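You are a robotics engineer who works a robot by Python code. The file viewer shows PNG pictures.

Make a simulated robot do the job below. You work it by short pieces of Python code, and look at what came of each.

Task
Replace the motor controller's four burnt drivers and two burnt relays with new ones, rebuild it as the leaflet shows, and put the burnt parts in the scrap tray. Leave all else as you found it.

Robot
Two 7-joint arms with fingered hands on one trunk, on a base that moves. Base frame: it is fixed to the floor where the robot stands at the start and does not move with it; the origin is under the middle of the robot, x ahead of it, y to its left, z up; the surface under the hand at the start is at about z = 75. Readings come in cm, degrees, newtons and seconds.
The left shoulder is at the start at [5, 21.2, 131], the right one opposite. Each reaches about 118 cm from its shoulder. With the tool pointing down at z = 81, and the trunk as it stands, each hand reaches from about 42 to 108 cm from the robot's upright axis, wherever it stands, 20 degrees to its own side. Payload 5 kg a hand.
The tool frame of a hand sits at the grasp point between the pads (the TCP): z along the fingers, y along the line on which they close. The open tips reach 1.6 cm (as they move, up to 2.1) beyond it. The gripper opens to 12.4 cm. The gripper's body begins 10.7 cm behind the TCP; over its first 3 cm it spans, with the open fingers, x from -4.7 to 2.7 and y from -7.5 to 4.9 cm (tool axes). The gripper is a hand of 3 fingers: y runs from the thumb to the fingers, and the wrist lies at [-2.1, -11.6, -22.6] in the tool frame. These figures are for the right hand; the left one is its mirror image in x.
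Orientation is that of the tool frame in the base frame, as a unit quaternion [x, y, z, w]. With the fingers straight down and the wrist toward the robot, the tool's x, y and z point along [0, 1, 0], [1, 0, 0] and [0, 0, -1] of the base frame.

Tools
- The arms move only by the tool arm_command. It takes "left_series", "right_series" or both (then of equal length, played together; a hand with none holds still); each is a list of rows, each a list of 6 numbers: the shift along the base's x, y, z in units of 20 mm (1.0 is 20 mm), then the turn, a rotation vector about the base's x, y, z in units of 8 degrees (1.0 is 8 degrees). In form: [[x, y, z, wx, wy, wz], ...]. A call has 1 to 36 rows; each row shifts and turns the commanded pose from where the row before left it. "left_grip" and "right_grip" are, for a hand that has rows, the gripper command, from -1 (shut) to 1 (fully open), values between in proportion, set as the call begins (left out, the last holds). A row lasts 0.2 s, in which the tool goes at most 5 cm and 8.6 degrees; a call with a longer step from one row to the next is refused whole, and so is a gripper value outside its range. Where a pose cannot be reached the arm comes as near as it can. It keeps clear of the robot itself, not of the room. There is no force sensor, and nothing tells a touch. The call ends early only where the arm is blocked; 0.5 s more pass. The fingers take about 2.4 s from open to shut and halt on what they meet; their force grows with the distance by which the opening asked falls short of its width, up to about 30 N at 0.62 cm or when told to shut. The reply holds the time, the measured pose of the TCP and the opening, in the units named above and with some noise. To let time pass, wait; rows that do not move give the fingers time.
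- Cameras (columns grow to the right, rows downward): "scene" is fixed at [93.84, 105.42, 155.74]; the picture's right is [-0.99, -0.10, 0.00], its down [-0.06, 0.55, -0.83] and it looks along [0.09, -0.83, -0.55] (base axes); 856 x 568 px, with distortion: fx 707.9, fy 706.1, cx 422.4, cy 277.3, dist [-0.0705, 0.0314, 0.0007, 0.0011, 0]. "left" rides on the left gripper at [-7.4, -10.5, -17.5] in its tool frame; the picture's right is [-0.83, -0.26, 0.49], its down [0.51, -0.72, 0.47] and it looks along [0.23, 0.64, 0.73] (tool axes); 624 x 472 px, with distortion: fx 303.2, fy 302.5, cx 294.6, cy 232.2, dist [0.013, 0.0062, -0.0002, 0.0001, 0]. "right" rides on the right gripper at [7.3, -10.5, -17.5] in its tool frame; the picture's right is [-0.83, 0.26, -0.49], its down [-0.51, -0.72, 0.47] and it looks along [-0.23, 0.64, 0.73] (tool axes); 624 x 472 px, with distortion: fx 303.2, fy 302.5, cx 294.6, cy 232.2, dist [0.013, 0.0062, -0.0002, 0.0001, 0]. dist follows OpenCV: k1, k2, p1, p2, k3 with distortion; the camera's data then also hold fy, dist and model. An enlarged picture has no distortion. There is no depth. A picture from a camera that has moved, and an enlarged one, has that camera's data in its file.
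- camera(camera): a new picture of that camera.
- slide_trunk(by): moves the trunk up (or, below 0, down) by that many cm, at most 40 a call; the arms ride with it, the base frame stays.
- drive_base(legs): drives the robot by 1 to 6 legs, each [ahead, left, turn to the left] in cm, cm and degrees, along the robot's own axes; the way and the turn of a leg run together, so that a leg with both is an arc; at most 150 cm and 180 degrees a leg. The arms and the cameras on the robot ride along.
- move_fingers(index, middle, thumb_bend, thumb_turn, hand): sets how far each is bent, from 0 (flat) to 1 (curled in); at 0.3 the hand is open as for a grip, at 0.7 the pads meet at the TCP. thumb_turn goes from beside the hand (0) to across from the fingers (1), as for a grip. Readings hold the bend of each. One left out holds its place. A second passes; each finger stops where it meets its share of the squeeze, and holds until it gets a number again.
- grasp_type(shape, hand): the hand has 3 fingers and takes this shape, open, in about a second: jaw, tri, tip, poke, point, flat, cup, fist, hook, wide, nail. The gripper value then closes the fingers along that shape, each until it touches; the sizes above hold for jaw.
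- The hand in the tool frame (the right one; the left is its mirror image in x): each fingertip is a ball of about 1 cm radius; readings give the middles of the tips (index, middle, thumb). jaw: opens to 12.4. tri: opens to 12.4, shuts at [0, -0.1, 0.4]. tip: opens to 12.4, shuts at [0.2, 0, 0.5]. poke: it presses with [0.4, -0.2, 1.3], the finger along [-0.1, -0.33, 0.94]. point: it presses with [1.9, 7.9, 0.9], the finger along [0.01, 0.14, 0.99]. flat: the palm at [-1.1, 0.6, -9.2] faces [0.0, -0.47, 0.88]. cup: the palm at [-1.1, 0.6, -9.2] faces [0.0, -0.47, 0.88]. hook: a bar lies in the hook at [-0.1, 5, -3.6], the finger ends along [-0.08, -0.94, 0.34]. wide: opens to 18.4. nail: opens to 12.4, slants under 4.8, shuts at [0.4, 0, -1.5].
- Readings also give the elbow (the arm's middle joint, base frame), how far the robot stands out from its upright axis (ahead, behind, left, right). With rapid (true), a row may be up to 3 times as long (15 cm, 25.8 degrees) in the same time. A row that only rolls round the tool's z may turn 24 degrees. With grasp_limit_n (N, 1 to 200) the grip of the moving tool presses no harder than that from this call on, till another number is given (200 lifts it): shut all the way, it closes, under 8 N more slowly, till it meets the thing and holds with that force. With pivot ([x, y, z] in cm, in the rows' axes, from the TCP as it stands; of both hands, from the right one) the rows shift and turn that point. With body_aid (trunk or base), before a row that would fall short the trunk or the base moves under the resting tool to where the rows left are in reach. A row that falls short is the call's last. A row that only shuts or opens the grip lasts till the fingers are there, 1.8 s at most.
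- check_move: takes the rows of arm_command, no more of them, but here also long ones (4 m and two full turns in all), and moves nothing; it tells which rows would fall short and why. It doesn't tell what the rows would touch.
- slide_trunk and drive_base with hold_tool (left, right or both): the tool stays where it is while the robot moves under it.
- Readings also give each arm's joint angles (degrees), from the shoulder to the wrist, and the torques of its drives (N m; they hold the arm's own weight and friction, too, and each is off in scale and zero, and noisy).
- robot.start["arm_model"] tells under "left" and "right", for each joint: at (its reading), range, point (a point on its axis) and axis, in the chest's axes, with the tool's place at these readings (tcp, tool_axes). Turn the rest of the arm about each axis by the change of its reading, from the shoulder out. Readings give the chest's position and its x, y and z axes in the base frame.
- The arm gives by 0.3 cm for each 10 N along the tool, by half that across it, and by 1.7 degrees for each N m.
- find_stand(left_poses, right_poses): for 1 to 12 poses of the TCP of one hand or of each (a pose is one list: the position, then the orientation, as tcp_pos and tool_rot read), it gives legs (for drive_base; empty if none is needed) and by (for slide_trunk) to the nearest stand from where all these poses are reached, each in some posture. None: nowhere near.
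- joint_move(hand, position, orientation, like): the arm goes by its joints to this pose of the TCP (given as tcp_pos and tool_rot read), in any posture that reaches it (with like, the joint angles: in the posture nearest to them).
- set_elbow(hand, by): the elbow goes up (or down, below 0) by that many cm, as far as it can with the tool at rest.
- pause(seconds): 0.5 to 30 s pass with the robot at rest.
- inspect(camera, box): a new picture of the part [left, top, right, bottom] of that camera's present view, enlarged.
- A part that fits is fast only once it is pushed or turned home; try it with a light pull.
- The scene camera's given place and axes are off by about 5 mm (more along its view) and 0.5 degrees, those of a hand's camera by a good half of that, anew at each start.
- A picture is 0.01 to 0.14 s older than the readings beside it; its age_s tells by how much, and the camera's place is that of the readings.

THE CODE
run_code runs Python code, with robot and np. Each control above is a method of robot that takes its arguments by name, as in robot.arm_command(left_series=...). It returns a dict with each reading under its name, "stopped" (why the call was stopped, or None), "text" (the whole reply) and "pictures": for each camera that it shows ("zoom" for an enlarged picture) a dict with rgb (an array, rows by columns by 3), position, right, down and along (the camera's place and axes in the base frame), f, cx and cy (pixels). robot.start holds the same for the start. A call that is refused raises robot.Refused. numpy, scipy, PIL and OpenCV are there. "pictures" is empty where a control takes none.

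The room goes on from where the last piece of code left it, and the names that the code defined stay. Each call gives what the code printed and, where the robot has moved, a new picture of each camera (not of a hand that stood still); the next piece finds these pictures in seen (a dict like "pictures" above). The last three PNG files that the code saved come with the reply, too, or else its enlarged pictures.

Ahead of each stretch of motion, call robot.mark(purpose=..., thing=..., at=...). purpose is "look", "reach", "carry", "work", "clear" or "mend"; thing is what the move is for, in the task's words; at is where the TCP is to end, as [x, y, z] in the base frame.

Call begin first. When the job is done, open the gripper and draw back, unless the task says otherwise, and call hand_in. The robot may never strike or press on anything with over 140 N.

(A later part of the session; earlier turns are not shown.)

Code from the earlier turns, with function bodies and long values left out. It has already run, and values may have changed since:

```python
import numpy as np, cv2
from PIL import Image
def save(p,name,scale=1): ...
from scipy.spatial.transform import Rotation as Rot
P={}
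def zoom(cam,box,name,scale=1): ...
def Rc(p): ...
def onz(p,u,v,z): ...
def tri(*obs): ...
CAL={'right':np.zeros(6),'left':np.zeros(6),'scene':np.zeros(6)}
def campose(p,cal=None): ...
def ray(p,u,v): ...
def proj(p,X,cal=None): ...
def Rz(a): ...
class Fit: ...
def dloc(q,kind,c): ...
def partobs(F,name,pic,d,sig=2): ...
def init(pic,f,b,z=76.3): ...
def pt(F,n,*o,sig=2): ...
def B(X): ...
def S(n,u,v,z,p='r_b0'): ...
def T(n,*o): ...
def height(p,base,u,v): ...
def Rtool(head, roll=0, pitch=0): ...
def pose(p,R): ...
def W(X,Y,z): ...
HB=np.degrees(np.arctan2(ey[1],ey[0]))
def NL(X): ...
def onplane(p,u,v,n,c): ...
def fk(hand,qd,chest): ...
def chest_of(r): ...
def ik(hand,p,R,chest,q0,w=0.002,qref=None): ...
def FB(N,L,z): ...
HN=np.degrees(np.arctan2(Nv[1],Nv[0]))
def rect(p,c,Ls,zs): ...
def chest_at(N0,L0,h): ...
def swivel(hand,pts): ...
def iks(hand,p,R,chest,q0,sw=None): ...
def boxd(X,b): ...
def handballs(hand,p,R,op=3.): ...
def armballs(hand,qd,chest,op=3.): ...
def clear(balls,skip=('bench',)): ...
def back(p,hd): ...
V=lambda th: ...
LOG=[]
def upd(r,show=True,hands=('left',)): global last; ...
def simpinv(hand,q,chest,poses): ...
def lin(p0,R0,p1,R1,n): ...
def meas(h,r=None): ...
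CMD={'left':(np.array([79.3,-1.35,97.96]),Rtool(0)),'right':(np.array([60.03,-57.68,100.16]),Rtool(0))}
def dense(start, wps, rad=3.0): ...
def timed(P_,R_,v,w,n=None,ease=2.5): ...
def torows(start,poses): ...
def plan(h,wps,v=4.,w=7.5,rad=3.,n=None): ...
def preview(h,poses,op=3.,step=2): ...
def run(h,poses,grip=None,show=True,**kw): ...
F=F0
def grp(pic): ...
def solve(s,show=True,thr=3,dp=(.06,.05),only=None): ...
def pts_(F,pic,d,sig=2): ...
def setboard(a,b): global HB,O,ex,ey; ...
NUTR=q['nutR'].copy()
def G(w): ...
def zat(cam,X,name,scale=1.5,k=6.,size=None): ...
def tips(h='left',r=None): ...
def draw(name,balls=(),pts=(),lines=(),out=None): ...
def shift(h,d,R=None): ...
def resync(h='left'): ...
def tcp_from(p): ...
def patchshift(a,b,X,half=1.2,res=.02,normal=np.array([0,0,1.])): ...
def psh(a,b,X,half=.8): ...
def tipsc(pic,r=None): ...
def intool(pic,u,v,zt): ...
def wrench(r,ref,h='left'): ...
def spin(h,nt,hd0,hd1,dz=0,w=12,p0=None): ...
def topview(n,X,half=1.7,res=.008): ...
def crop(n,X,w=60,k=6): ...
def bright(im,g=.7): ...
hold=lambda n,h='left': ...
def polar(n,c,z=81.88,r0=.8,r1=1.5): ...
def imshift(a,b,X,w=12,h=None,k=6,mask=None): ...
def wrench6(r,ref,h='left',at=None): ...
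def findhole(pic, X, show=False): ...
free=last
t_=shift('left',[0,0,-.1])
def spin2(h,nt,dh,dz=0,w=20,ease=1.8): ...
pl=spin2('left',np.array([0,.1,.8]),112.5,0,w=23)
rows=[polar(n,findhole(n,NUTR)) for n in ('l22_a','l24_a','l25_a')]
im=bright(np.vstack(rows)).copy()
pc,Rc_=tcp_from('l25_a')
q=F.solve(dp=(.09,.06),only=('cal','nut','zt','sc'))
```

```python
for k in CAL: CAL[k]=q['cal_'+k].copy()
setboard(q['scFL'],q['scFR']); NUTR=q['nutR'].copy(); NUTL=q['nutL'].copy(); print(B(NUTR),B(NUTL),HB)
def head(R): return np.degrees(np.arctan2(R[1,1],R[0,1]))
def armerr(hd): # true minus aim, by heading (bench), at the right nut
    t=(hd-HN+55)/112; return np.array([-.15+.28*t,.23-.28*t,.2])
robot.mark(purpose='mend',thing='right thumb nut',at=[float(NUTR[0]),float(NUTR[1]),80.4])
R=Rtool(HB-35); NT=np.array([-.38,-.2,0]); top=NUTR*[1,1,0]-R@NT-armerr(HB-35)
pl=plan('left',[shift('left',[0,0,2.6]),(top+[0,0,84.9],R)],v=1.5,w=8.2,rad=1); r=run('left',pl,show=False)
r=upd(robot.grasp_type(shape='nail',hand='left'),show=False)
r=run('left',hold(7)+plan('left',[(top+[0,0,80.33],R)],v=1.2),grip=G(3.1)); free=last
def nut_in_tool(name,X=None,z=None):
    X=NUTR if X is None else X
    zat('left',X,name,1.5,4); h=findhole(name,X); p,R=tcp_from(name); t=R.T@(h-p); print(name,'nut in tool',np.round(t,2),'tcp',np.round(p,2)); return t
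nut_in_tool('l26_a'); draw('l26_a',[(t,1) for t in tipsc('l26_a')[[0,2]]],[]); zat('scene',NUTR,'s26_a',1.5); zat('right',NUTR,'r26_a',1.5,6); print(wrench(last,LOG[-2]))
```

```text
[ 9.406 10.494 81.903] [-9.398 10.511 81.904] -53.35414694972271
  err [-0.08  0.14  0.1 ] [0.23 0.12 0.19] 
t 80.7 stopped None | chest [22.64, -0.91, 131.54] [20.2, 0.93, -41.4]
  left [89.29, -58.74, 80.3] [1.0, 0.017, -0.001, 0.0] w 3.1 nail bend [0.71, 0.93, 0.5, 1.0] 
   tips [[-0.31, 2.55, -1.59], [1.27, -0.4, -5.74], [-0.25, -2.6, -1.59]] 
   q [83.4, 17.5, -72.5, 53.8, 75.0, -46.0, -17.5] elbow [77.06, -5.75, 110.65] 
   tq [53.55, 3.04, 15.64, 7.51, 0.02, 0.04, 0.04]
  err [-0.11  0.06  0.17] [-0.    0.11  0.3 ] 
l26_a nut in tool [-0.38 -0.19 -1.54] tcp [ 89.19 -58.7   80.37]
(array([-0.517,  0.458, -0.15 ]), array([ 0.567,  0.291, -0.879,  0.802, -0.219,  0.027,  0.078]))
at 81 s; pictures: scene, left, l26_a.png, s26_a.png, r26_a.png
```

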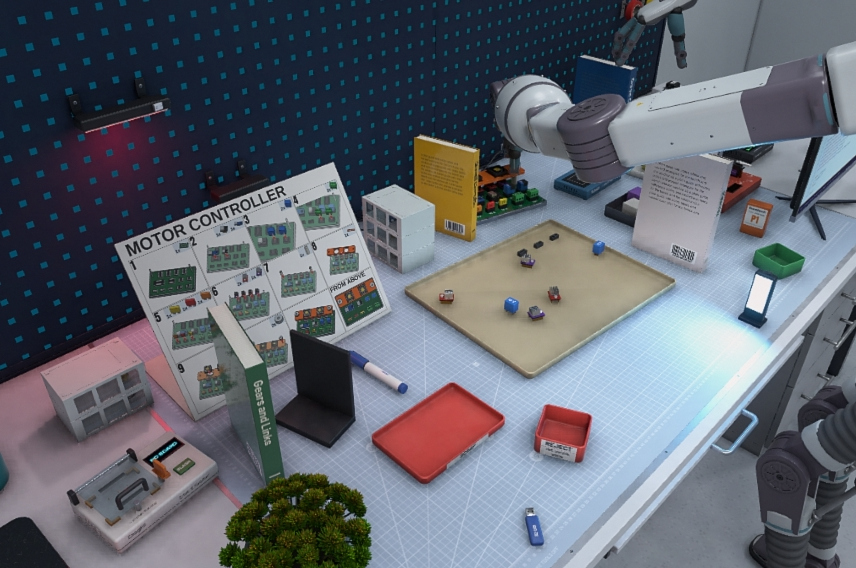

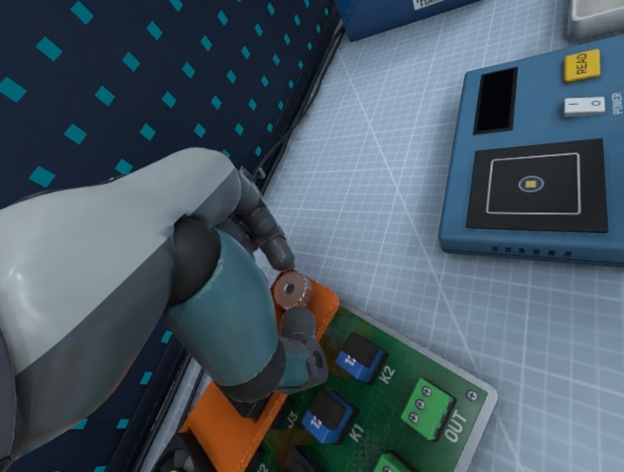

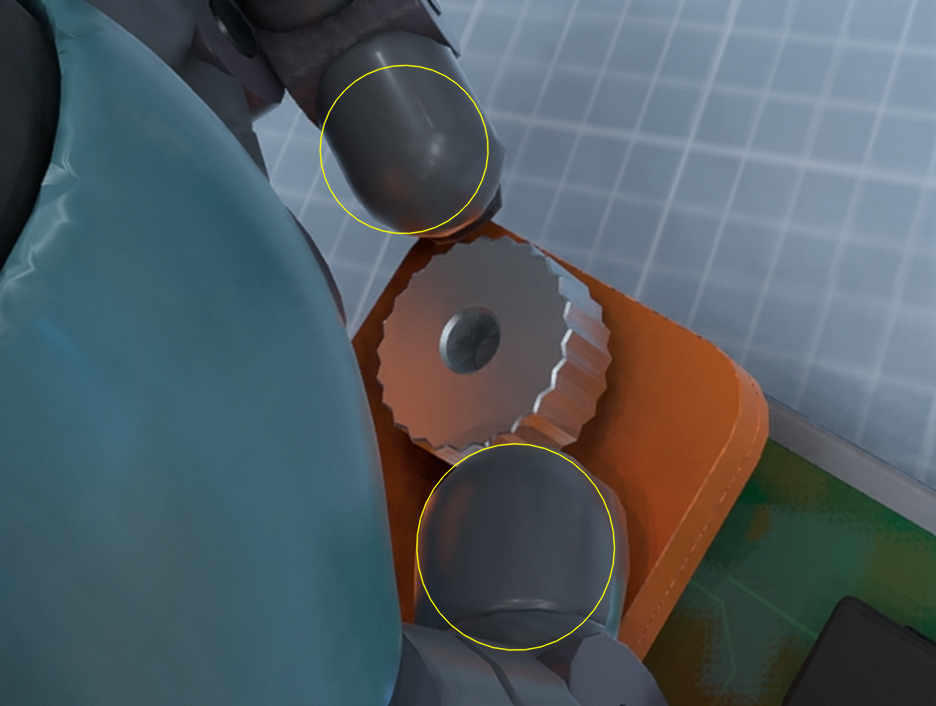

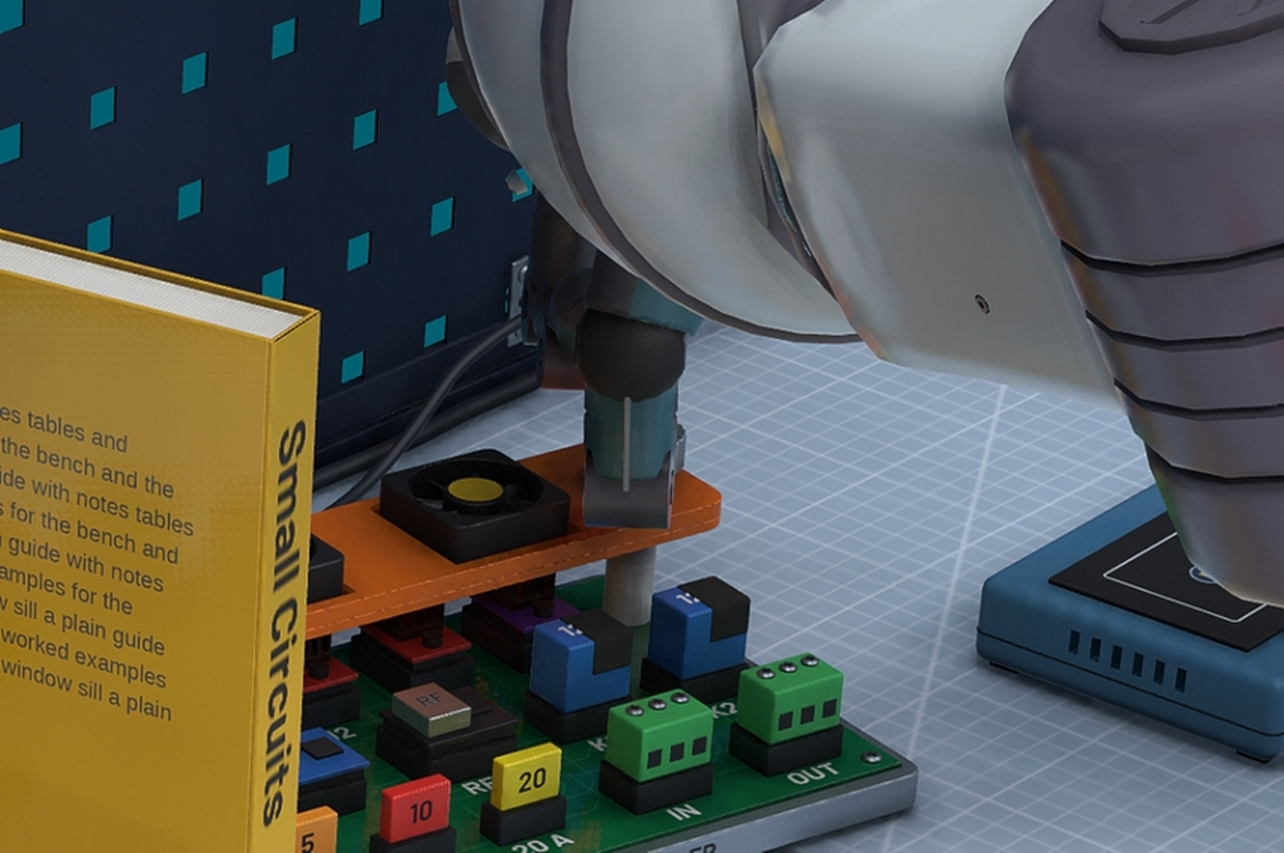

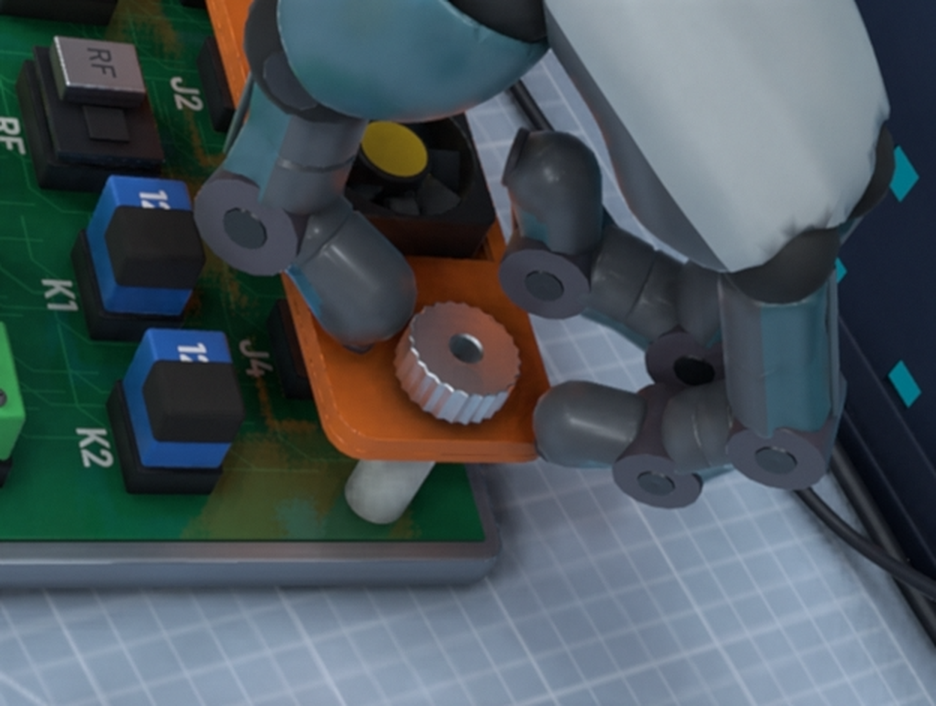

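```python
def roll(h,nt,steps,comp=None,show=True,**kw):
    p0,R0=CMD[h]; c=(R0@nt)*[1,1,0]; tot=sum(steps)
    if comp is not None: c[:2]+=np.linalg.solve((np.eye(3)-Rz(tot))[:2,:2],np.array(comp)[:2])
    r=robot.arm_command(**{h+'_series':[[0,0,0,0,0,float(s/8)] for s in steps]},pivot=[float(x) for x in c],**kw)
    CMD[h]=(p0+c-Rz(tot)@c,Rz(tot)@R0); upd(r,show,(h,)); p,R=meas(h)
    print('  err',np.round(p-CMD[h][0],2),np.round(np.degrees(Rot.from_matrix(R@CMD[h][1].T).as_rotvec()),2),r['stopped'] or '')
    return r
def phase(names,X=None,out='a.png',extra=()):
    X=NUTR if X is None else X
    im=bright(np.vstack([polar(n,findhole(n,X)) for n in names])).copy()
    for a in range(0,360,15): cv2.line(im,(a*4,0),(a*4,im.shape[0]),(0,255,0),1)
    tv=bright(np.hstack([cv2.resize(topview(n,X),(360,360)) for n in names[-4:]])); ims=[im,np.pad(tv,((0,0),(0,1440-tv.shape[1]),(0,0)))]
    if extra: e=bright(np.hstack([crop(n,X-[0,0,.5],40) for n in extra])); ims.append(np.pad(e,((0,0),(0,1440-e.shape[1]),(0,0))))
    Image.fromarray(np.vstack(ims)).save(out)
robot.mark(purpose='work',thing='right thumb nut',at=[float(NUTR[0]),float(NUTR[1]),80.6])
t_=shift('left',[0,0,-.1]); t2=shift('left',[0,0,.25]); t3=shift('left',[0,0,.6])
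r=run('left',[t_]*6+[t2,t3],grip=-1,grasp_limit_n=12); print(wrench6(last,free,at=[-.4,-.25,-1.3]))
nut_in_tool('l27_a')
r=roll('left',np.array([-.42,-.25,0]),[20,24,23.5],comp=armerr(HB-35)-armerr(HB+32.5))
nut_in_tool('l28_a'); zat('scene',NUTR,'s28_a',1.5)
phase(['l26_a','l27_a','l28_a'],extra=['s25_a','s28_a'])
```

```text
t 82.8 stopped None | chest [22.85, -1.02, 131.43] [20.2, 0.93, -41.4]
  left [89.39, -58.61, 80.5] [1.0, 0.017, -0.001, -0.001] w 0.96 nail bend [0.74, 0.97, 0.5, 1.0] 
   tips [[-0.44, 1.31, -1.47], [1.25, -0.46, -6.41], [-0.18, -2.02, -1.54]] 
   q [84.0, 17.9, -73.7, 54.3, 75.6, -45.8, -16.9] elbow [77.38, -5.82, 111.16] 
   tq [59.42, 2.32, 18.85, 7.84, 0.31, 0.58, 0.03]
  err [-0.01  0.19 -0.23] [0.11 0.12 0.3 ] 
(array([ 1.35, -0.33,  6.32,  0.12,  0.22, -0.23]), array([0.49, 0.73, 0.5 , 0.13, 0.12, 0.09]), array([ 0.1 , -0.77,  0.31, -0.69,  0.07, -0.06, -0.01]))
l27_a nut in tool [-0.48 -0.2  -1.39] tcp [ 89.27 -58.69  80.51]
Traceback (most recent call last):
  File "code54", line 19, in <module>
    r=roll('left',np.array([-.42,-.25,0]),[20,24,23.5],comp=armerr(HB-35)-armerr(HB+32.5))
  File "code54", line 4, in roll
    r=robot.arm_command(**{h+'_series':[[0,0,0,0,0,float(s/8)] for s in steps]},pivot=[float(x) for x in c],**kw)
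Refused: row 1 steps farther than a row can; nothing moved
at 83 s; pictures: scene, left, l27_a.png
```

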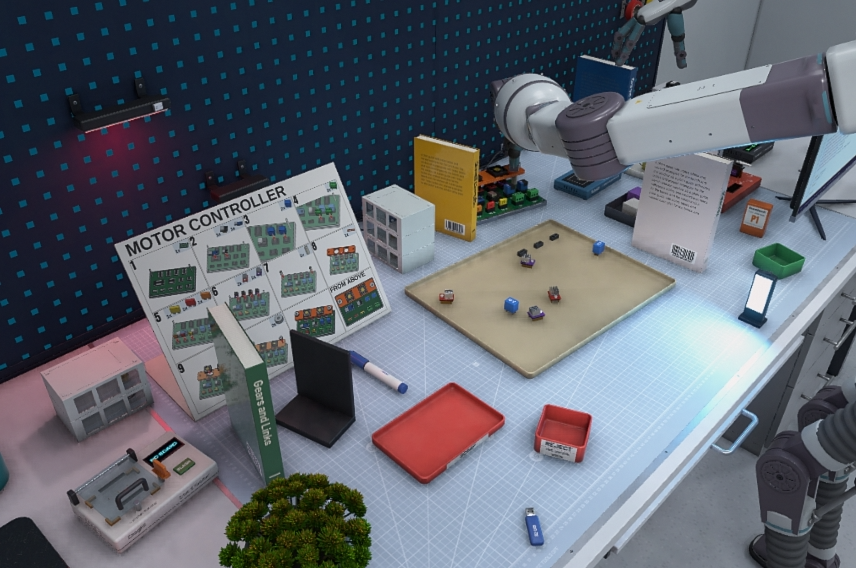

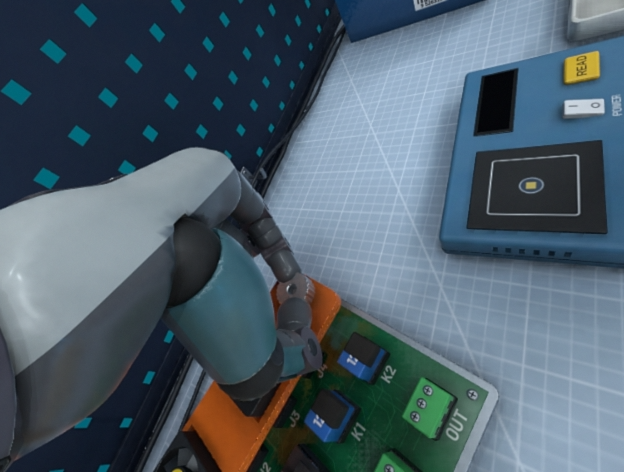

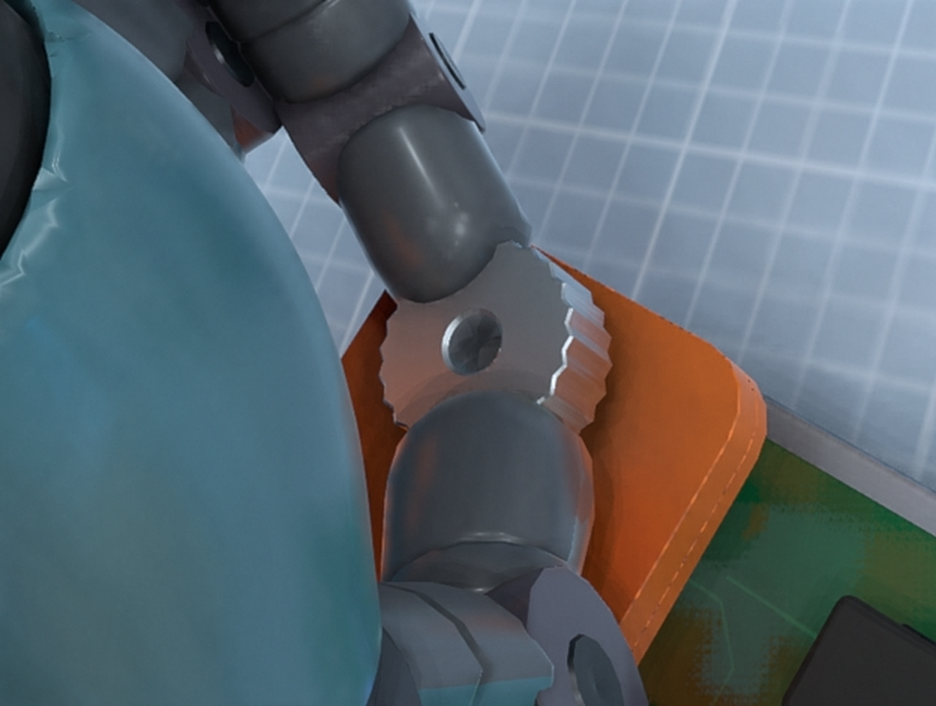

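```python
def twist(nt,steps,comp=np.zeros(3),h='left'):
    p0,R0=CMD[h]; c=p0+(R0@nt)*[1,1,0]; t=np.cumsum(steps); 
    return [(c-Rz(a)@(R0@nt)*[1,1,0]+np.array(comp)*a/t[-1],Rz(a)@R0) for a in t]
comp=(armerr(HB-35)-armerr(HB+32.5))+[0,0,.1]
r=run('left',twist(np.array([-.42,-.25,0]),[10,20,22,15.5],comp),rapid=True)
nut_in_tool('l28_a'); zat('scene',NUTR,'s28_a',1.5)
phase(['l26_a','l27_a','l28_a'],extra=['s25_a','s28_a'])
```

```text
t 84.2 stopped None | chest [22.84, -0.98, 131.42] [20.21, 0.94, -41.3]
  left [89.64, -57.62, 80.62] [0.822, 0.57, -0.005, 0.002] w 0.52 nail bend [0.74, 1.0, 0.5, 1.0] 
   tips [[-0.67, 1.07, -1.38], [1.31, -0.31, -7.09], [0.07, -1.85, -1.63]] 
   q [78.7, 13.4, -68.6, 64.0, 22.2, -73.5, 72.5] elbow [73.83, -7.23, 107.37] 
   tq [57.37, -10.63, 17.32, 16.08, -0.26, 1.85, 0.3]
  err [ 0.46  0.47 -0.21] [-0.51  0.34  0.33] 
l28_a nut in tool [-1.05 -0.47 -1.15] tcp [ 89.69 -57.55  80.75]
at 84 s; pictures: scene, left, l28_a.png, s28_a.png, a.png
```

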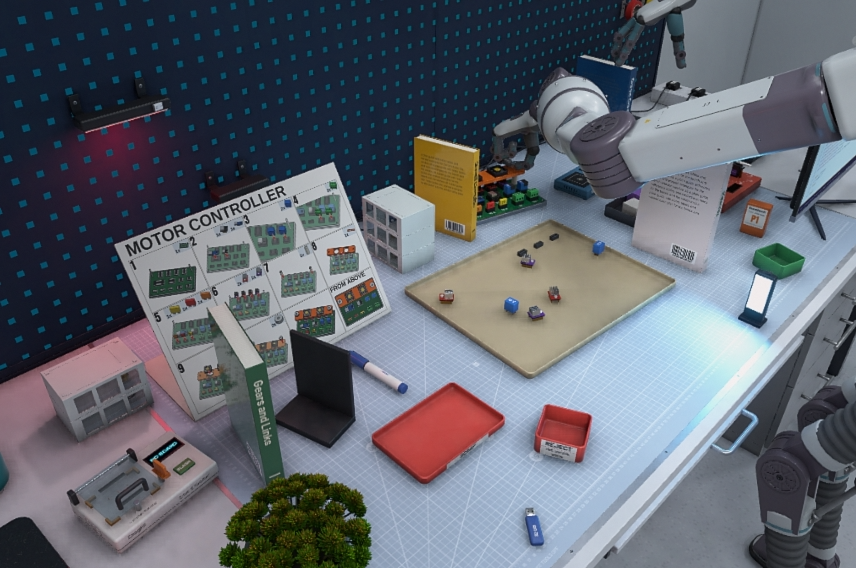

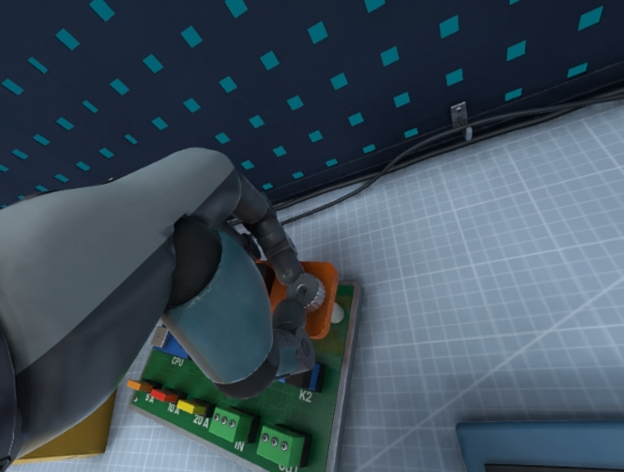

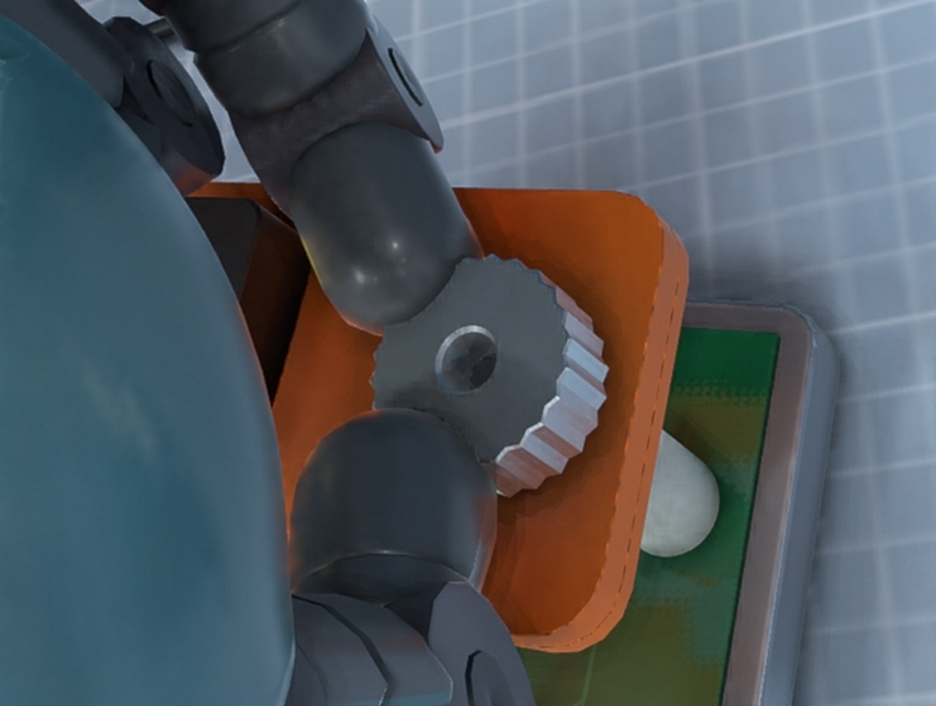

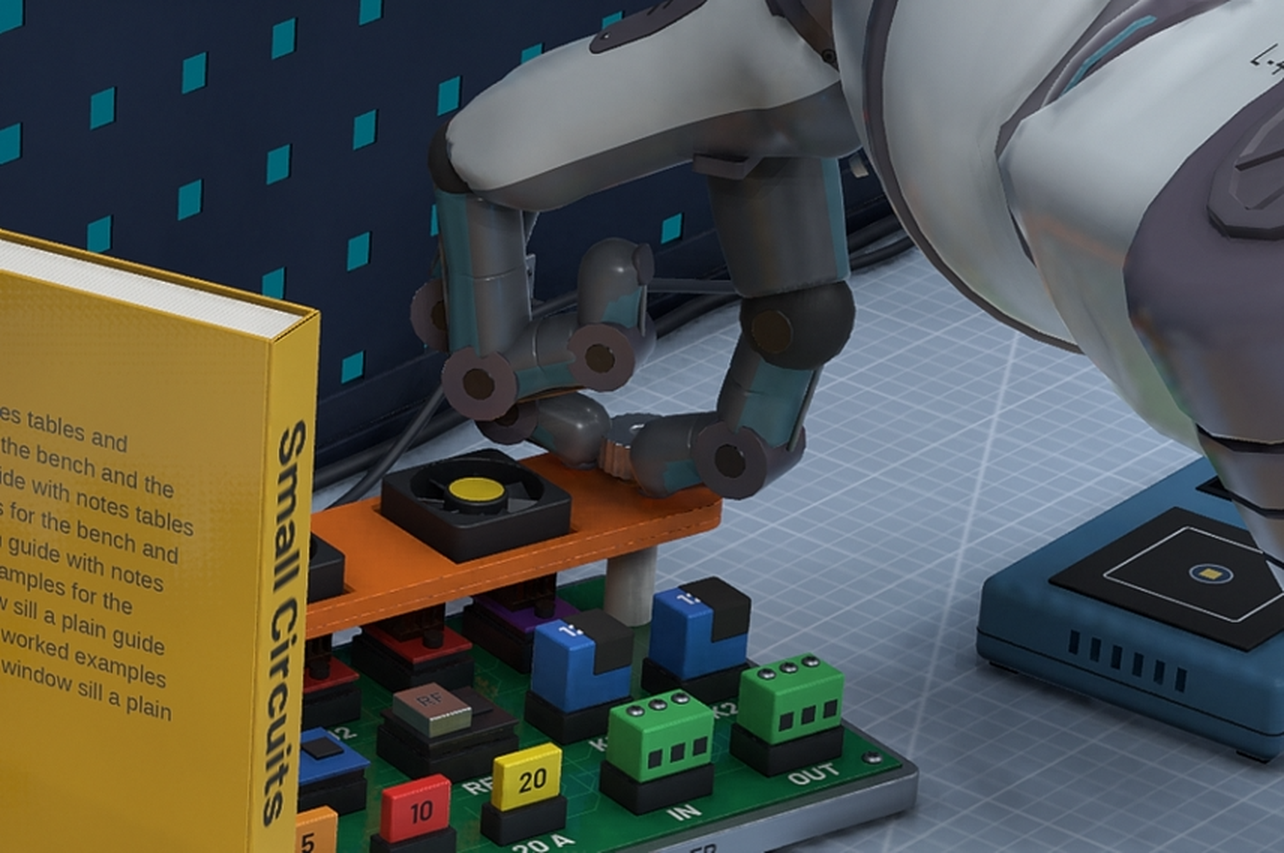

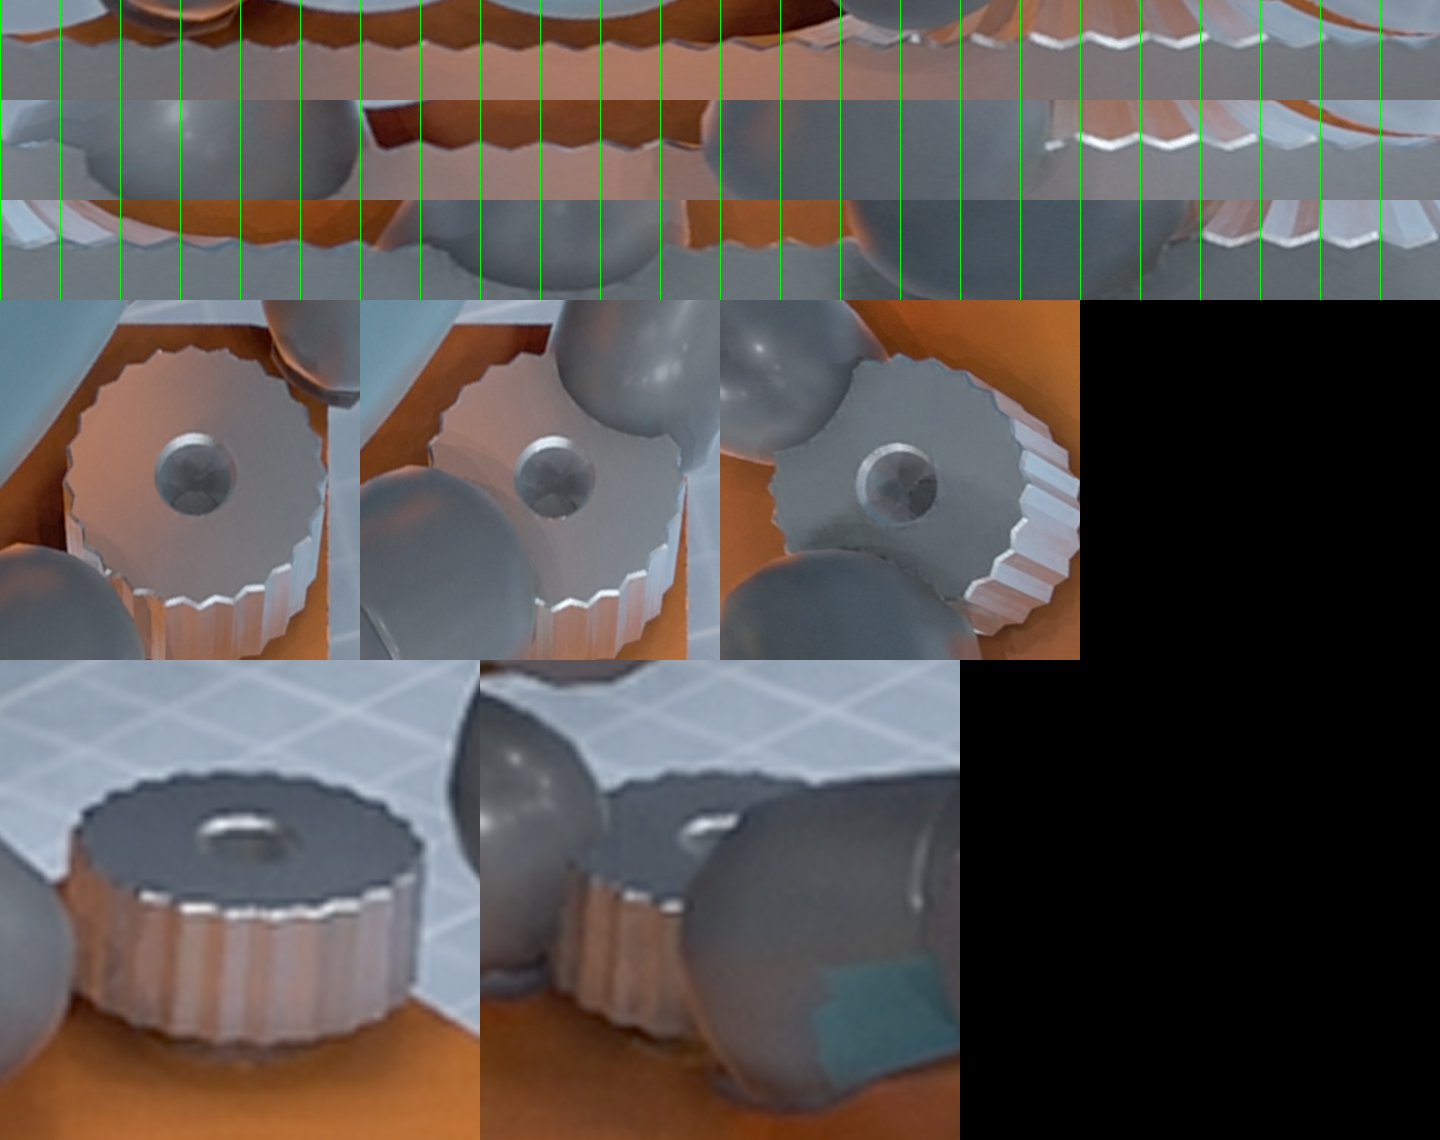

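```python
r=run('left',twist(np.array([-.42,-.25,0]),[-10,-20,-22,-15.5],-comp),rapid=True)
nut_in_tool('l29_a'); zat('scene',NUTR,'s29_a',1.5); zat('right',NUTR,'r29_a',1.5,6)
phase(['l10_a','l27_a','l28_a','l29_a'])
```

```text
t 85.5 stopped None | chest [22.99, -1.07, 131.47] [20.2, 0.92, -41.4]
  left [89.76, -58.56, 80.52] [1.0, 0.016, 0.001, 0.001] w 0.15 nail bend [0.75, 1.0, 0.5, 1.0] 
   tips [[-0.67, 0.84, -1.37], [1.31, -0.31, -7.09], [-0.23, -1.48, -1.64]] 
   q [82.8, 17.7, -70.5, 54.5, 73.0, -47.0, -17.4] elbow [77.42, -5.72, 110.37] 
   tq [58.11, -2.88, 18.4, 12.67, 1.81, 0.16, 0.26]
  err [ 0.36  0.24 -0.21] [-0.11 -0.12  0.19] 
l29_a nut in tool [-1.27 -0.42 -1.29] tcp [ 89.68 -58.64  80.62]
at 86 s; pictures: scene, left, s29_a.png, r29_a.png, a.png
```

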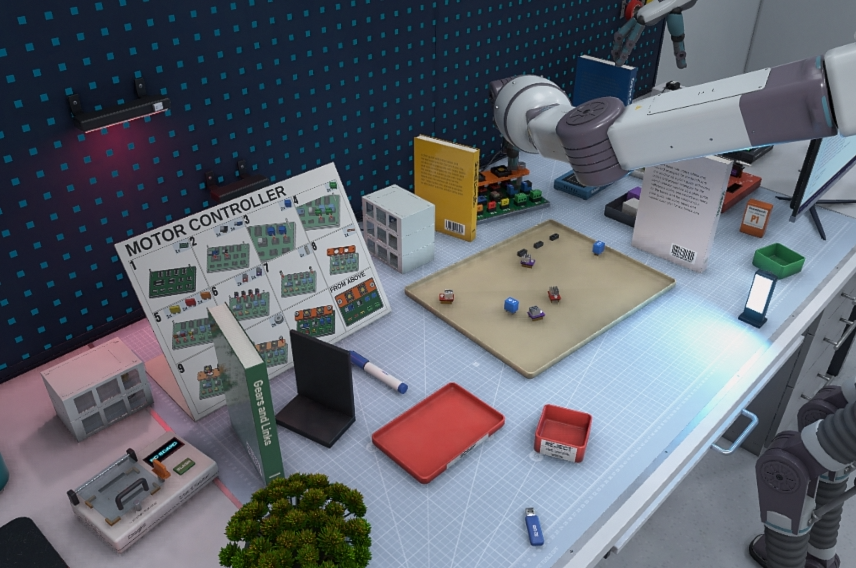

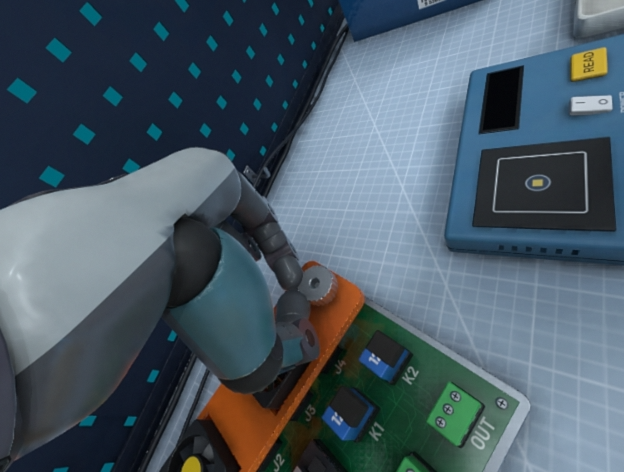

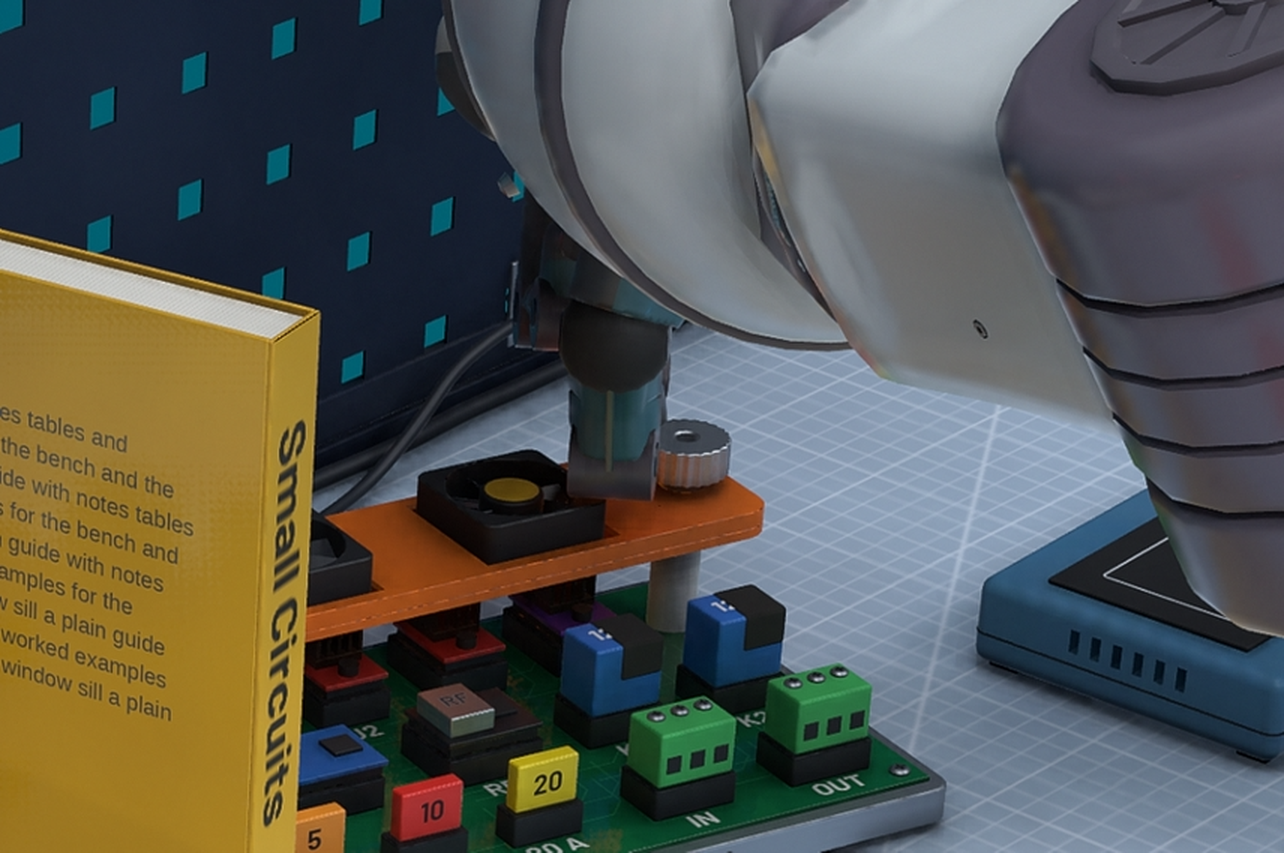

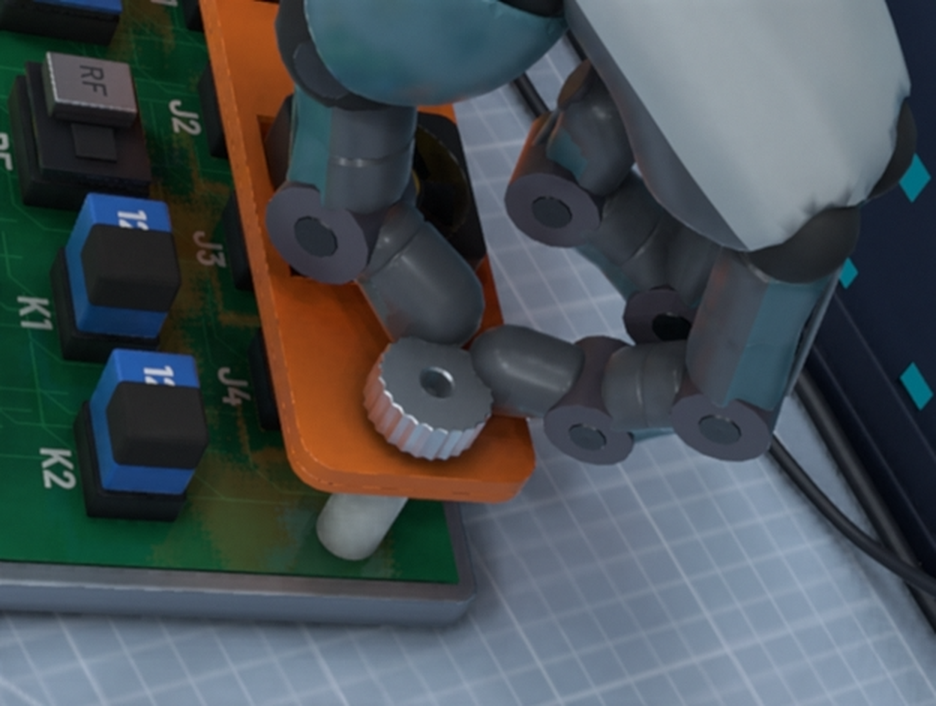

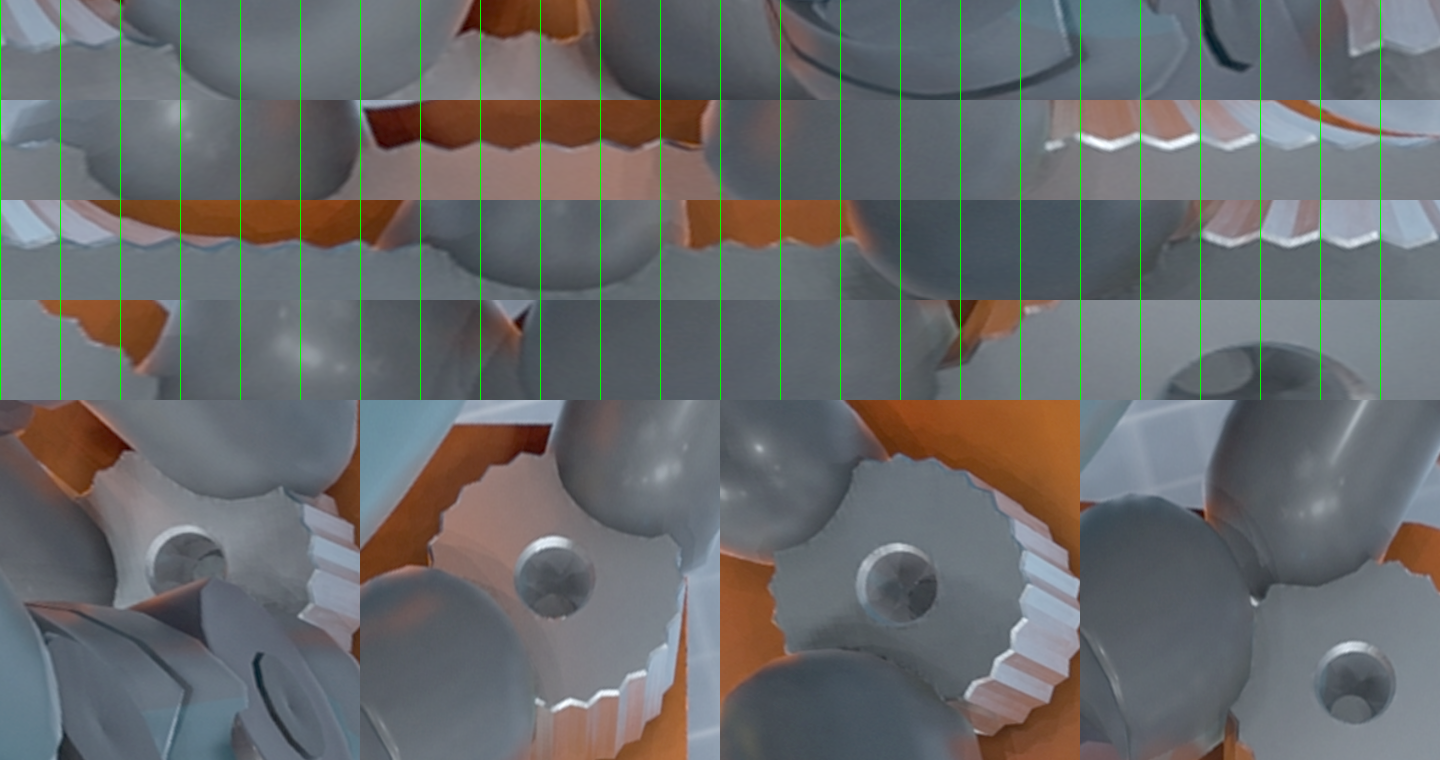

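```python
robot.mark(purpose='mend',thing='right thumb nut',at=[88.,-58.,85.])
loaded=last
r=run('left',hold(1),grip=G(4.6),grasp_limit_n=200,show=False); print(wrench6(loaded,last,at=[-.4,-.25,-1.3]))
zat('right',NUTR,'r30_a',1.5,6)
r=run('left',plan('left',[shift('left',[0,0,4.6])],v=1.5))
zoom('left',[260,270,510,472],'l30_a',2); zoom('scene',[440,140,582,234],'s30_a',1.5); zoom('right',[140,103,270,225],'r30_b',2)
```

```text
err [-0.1   0.22  0.13] [-0.34 -0.12  0.07] 
(array([-6.61,  1.46,  9.07,  0.08,  0.01, -0.03]), array([0.49, 0.73, 0.5 , 0.13, 0.12, 0.09]), array([ 0.12, -0.29,  0.04, -0.16, -0.  , -0.02, -0.  ]))
t 89.1 stopped None | chest [22.74, -1.05, 131.54] [20.2, 0.93, -41.4]
  left [89.42, -58.7, 85.4] [1.0, 0.015, 0.001, 0.003] w 4.69 nail bend [0.65, 0.93, 0.45, 1.0] 
   tips [[-0.36, 3.23, -1.55], [1.3, -0.44, -5.66], [-0.23, -3.31, -1.75]] 
   q [85.2, 19.5, -70.9, 58.7, 73.2, -49.8, -14.2] elbow [78.21, -4.36, 112.34] 
   tq [53.32, 2.76, 16.76, 7.26, 0.23, 0.11, -0.02]
  err [0.02 0.1  0.07] [-0.34 -0.12  0.07]
at 89 s; pictures: scene, left, l30_a.png, s30_a.png, r30_b.png
```

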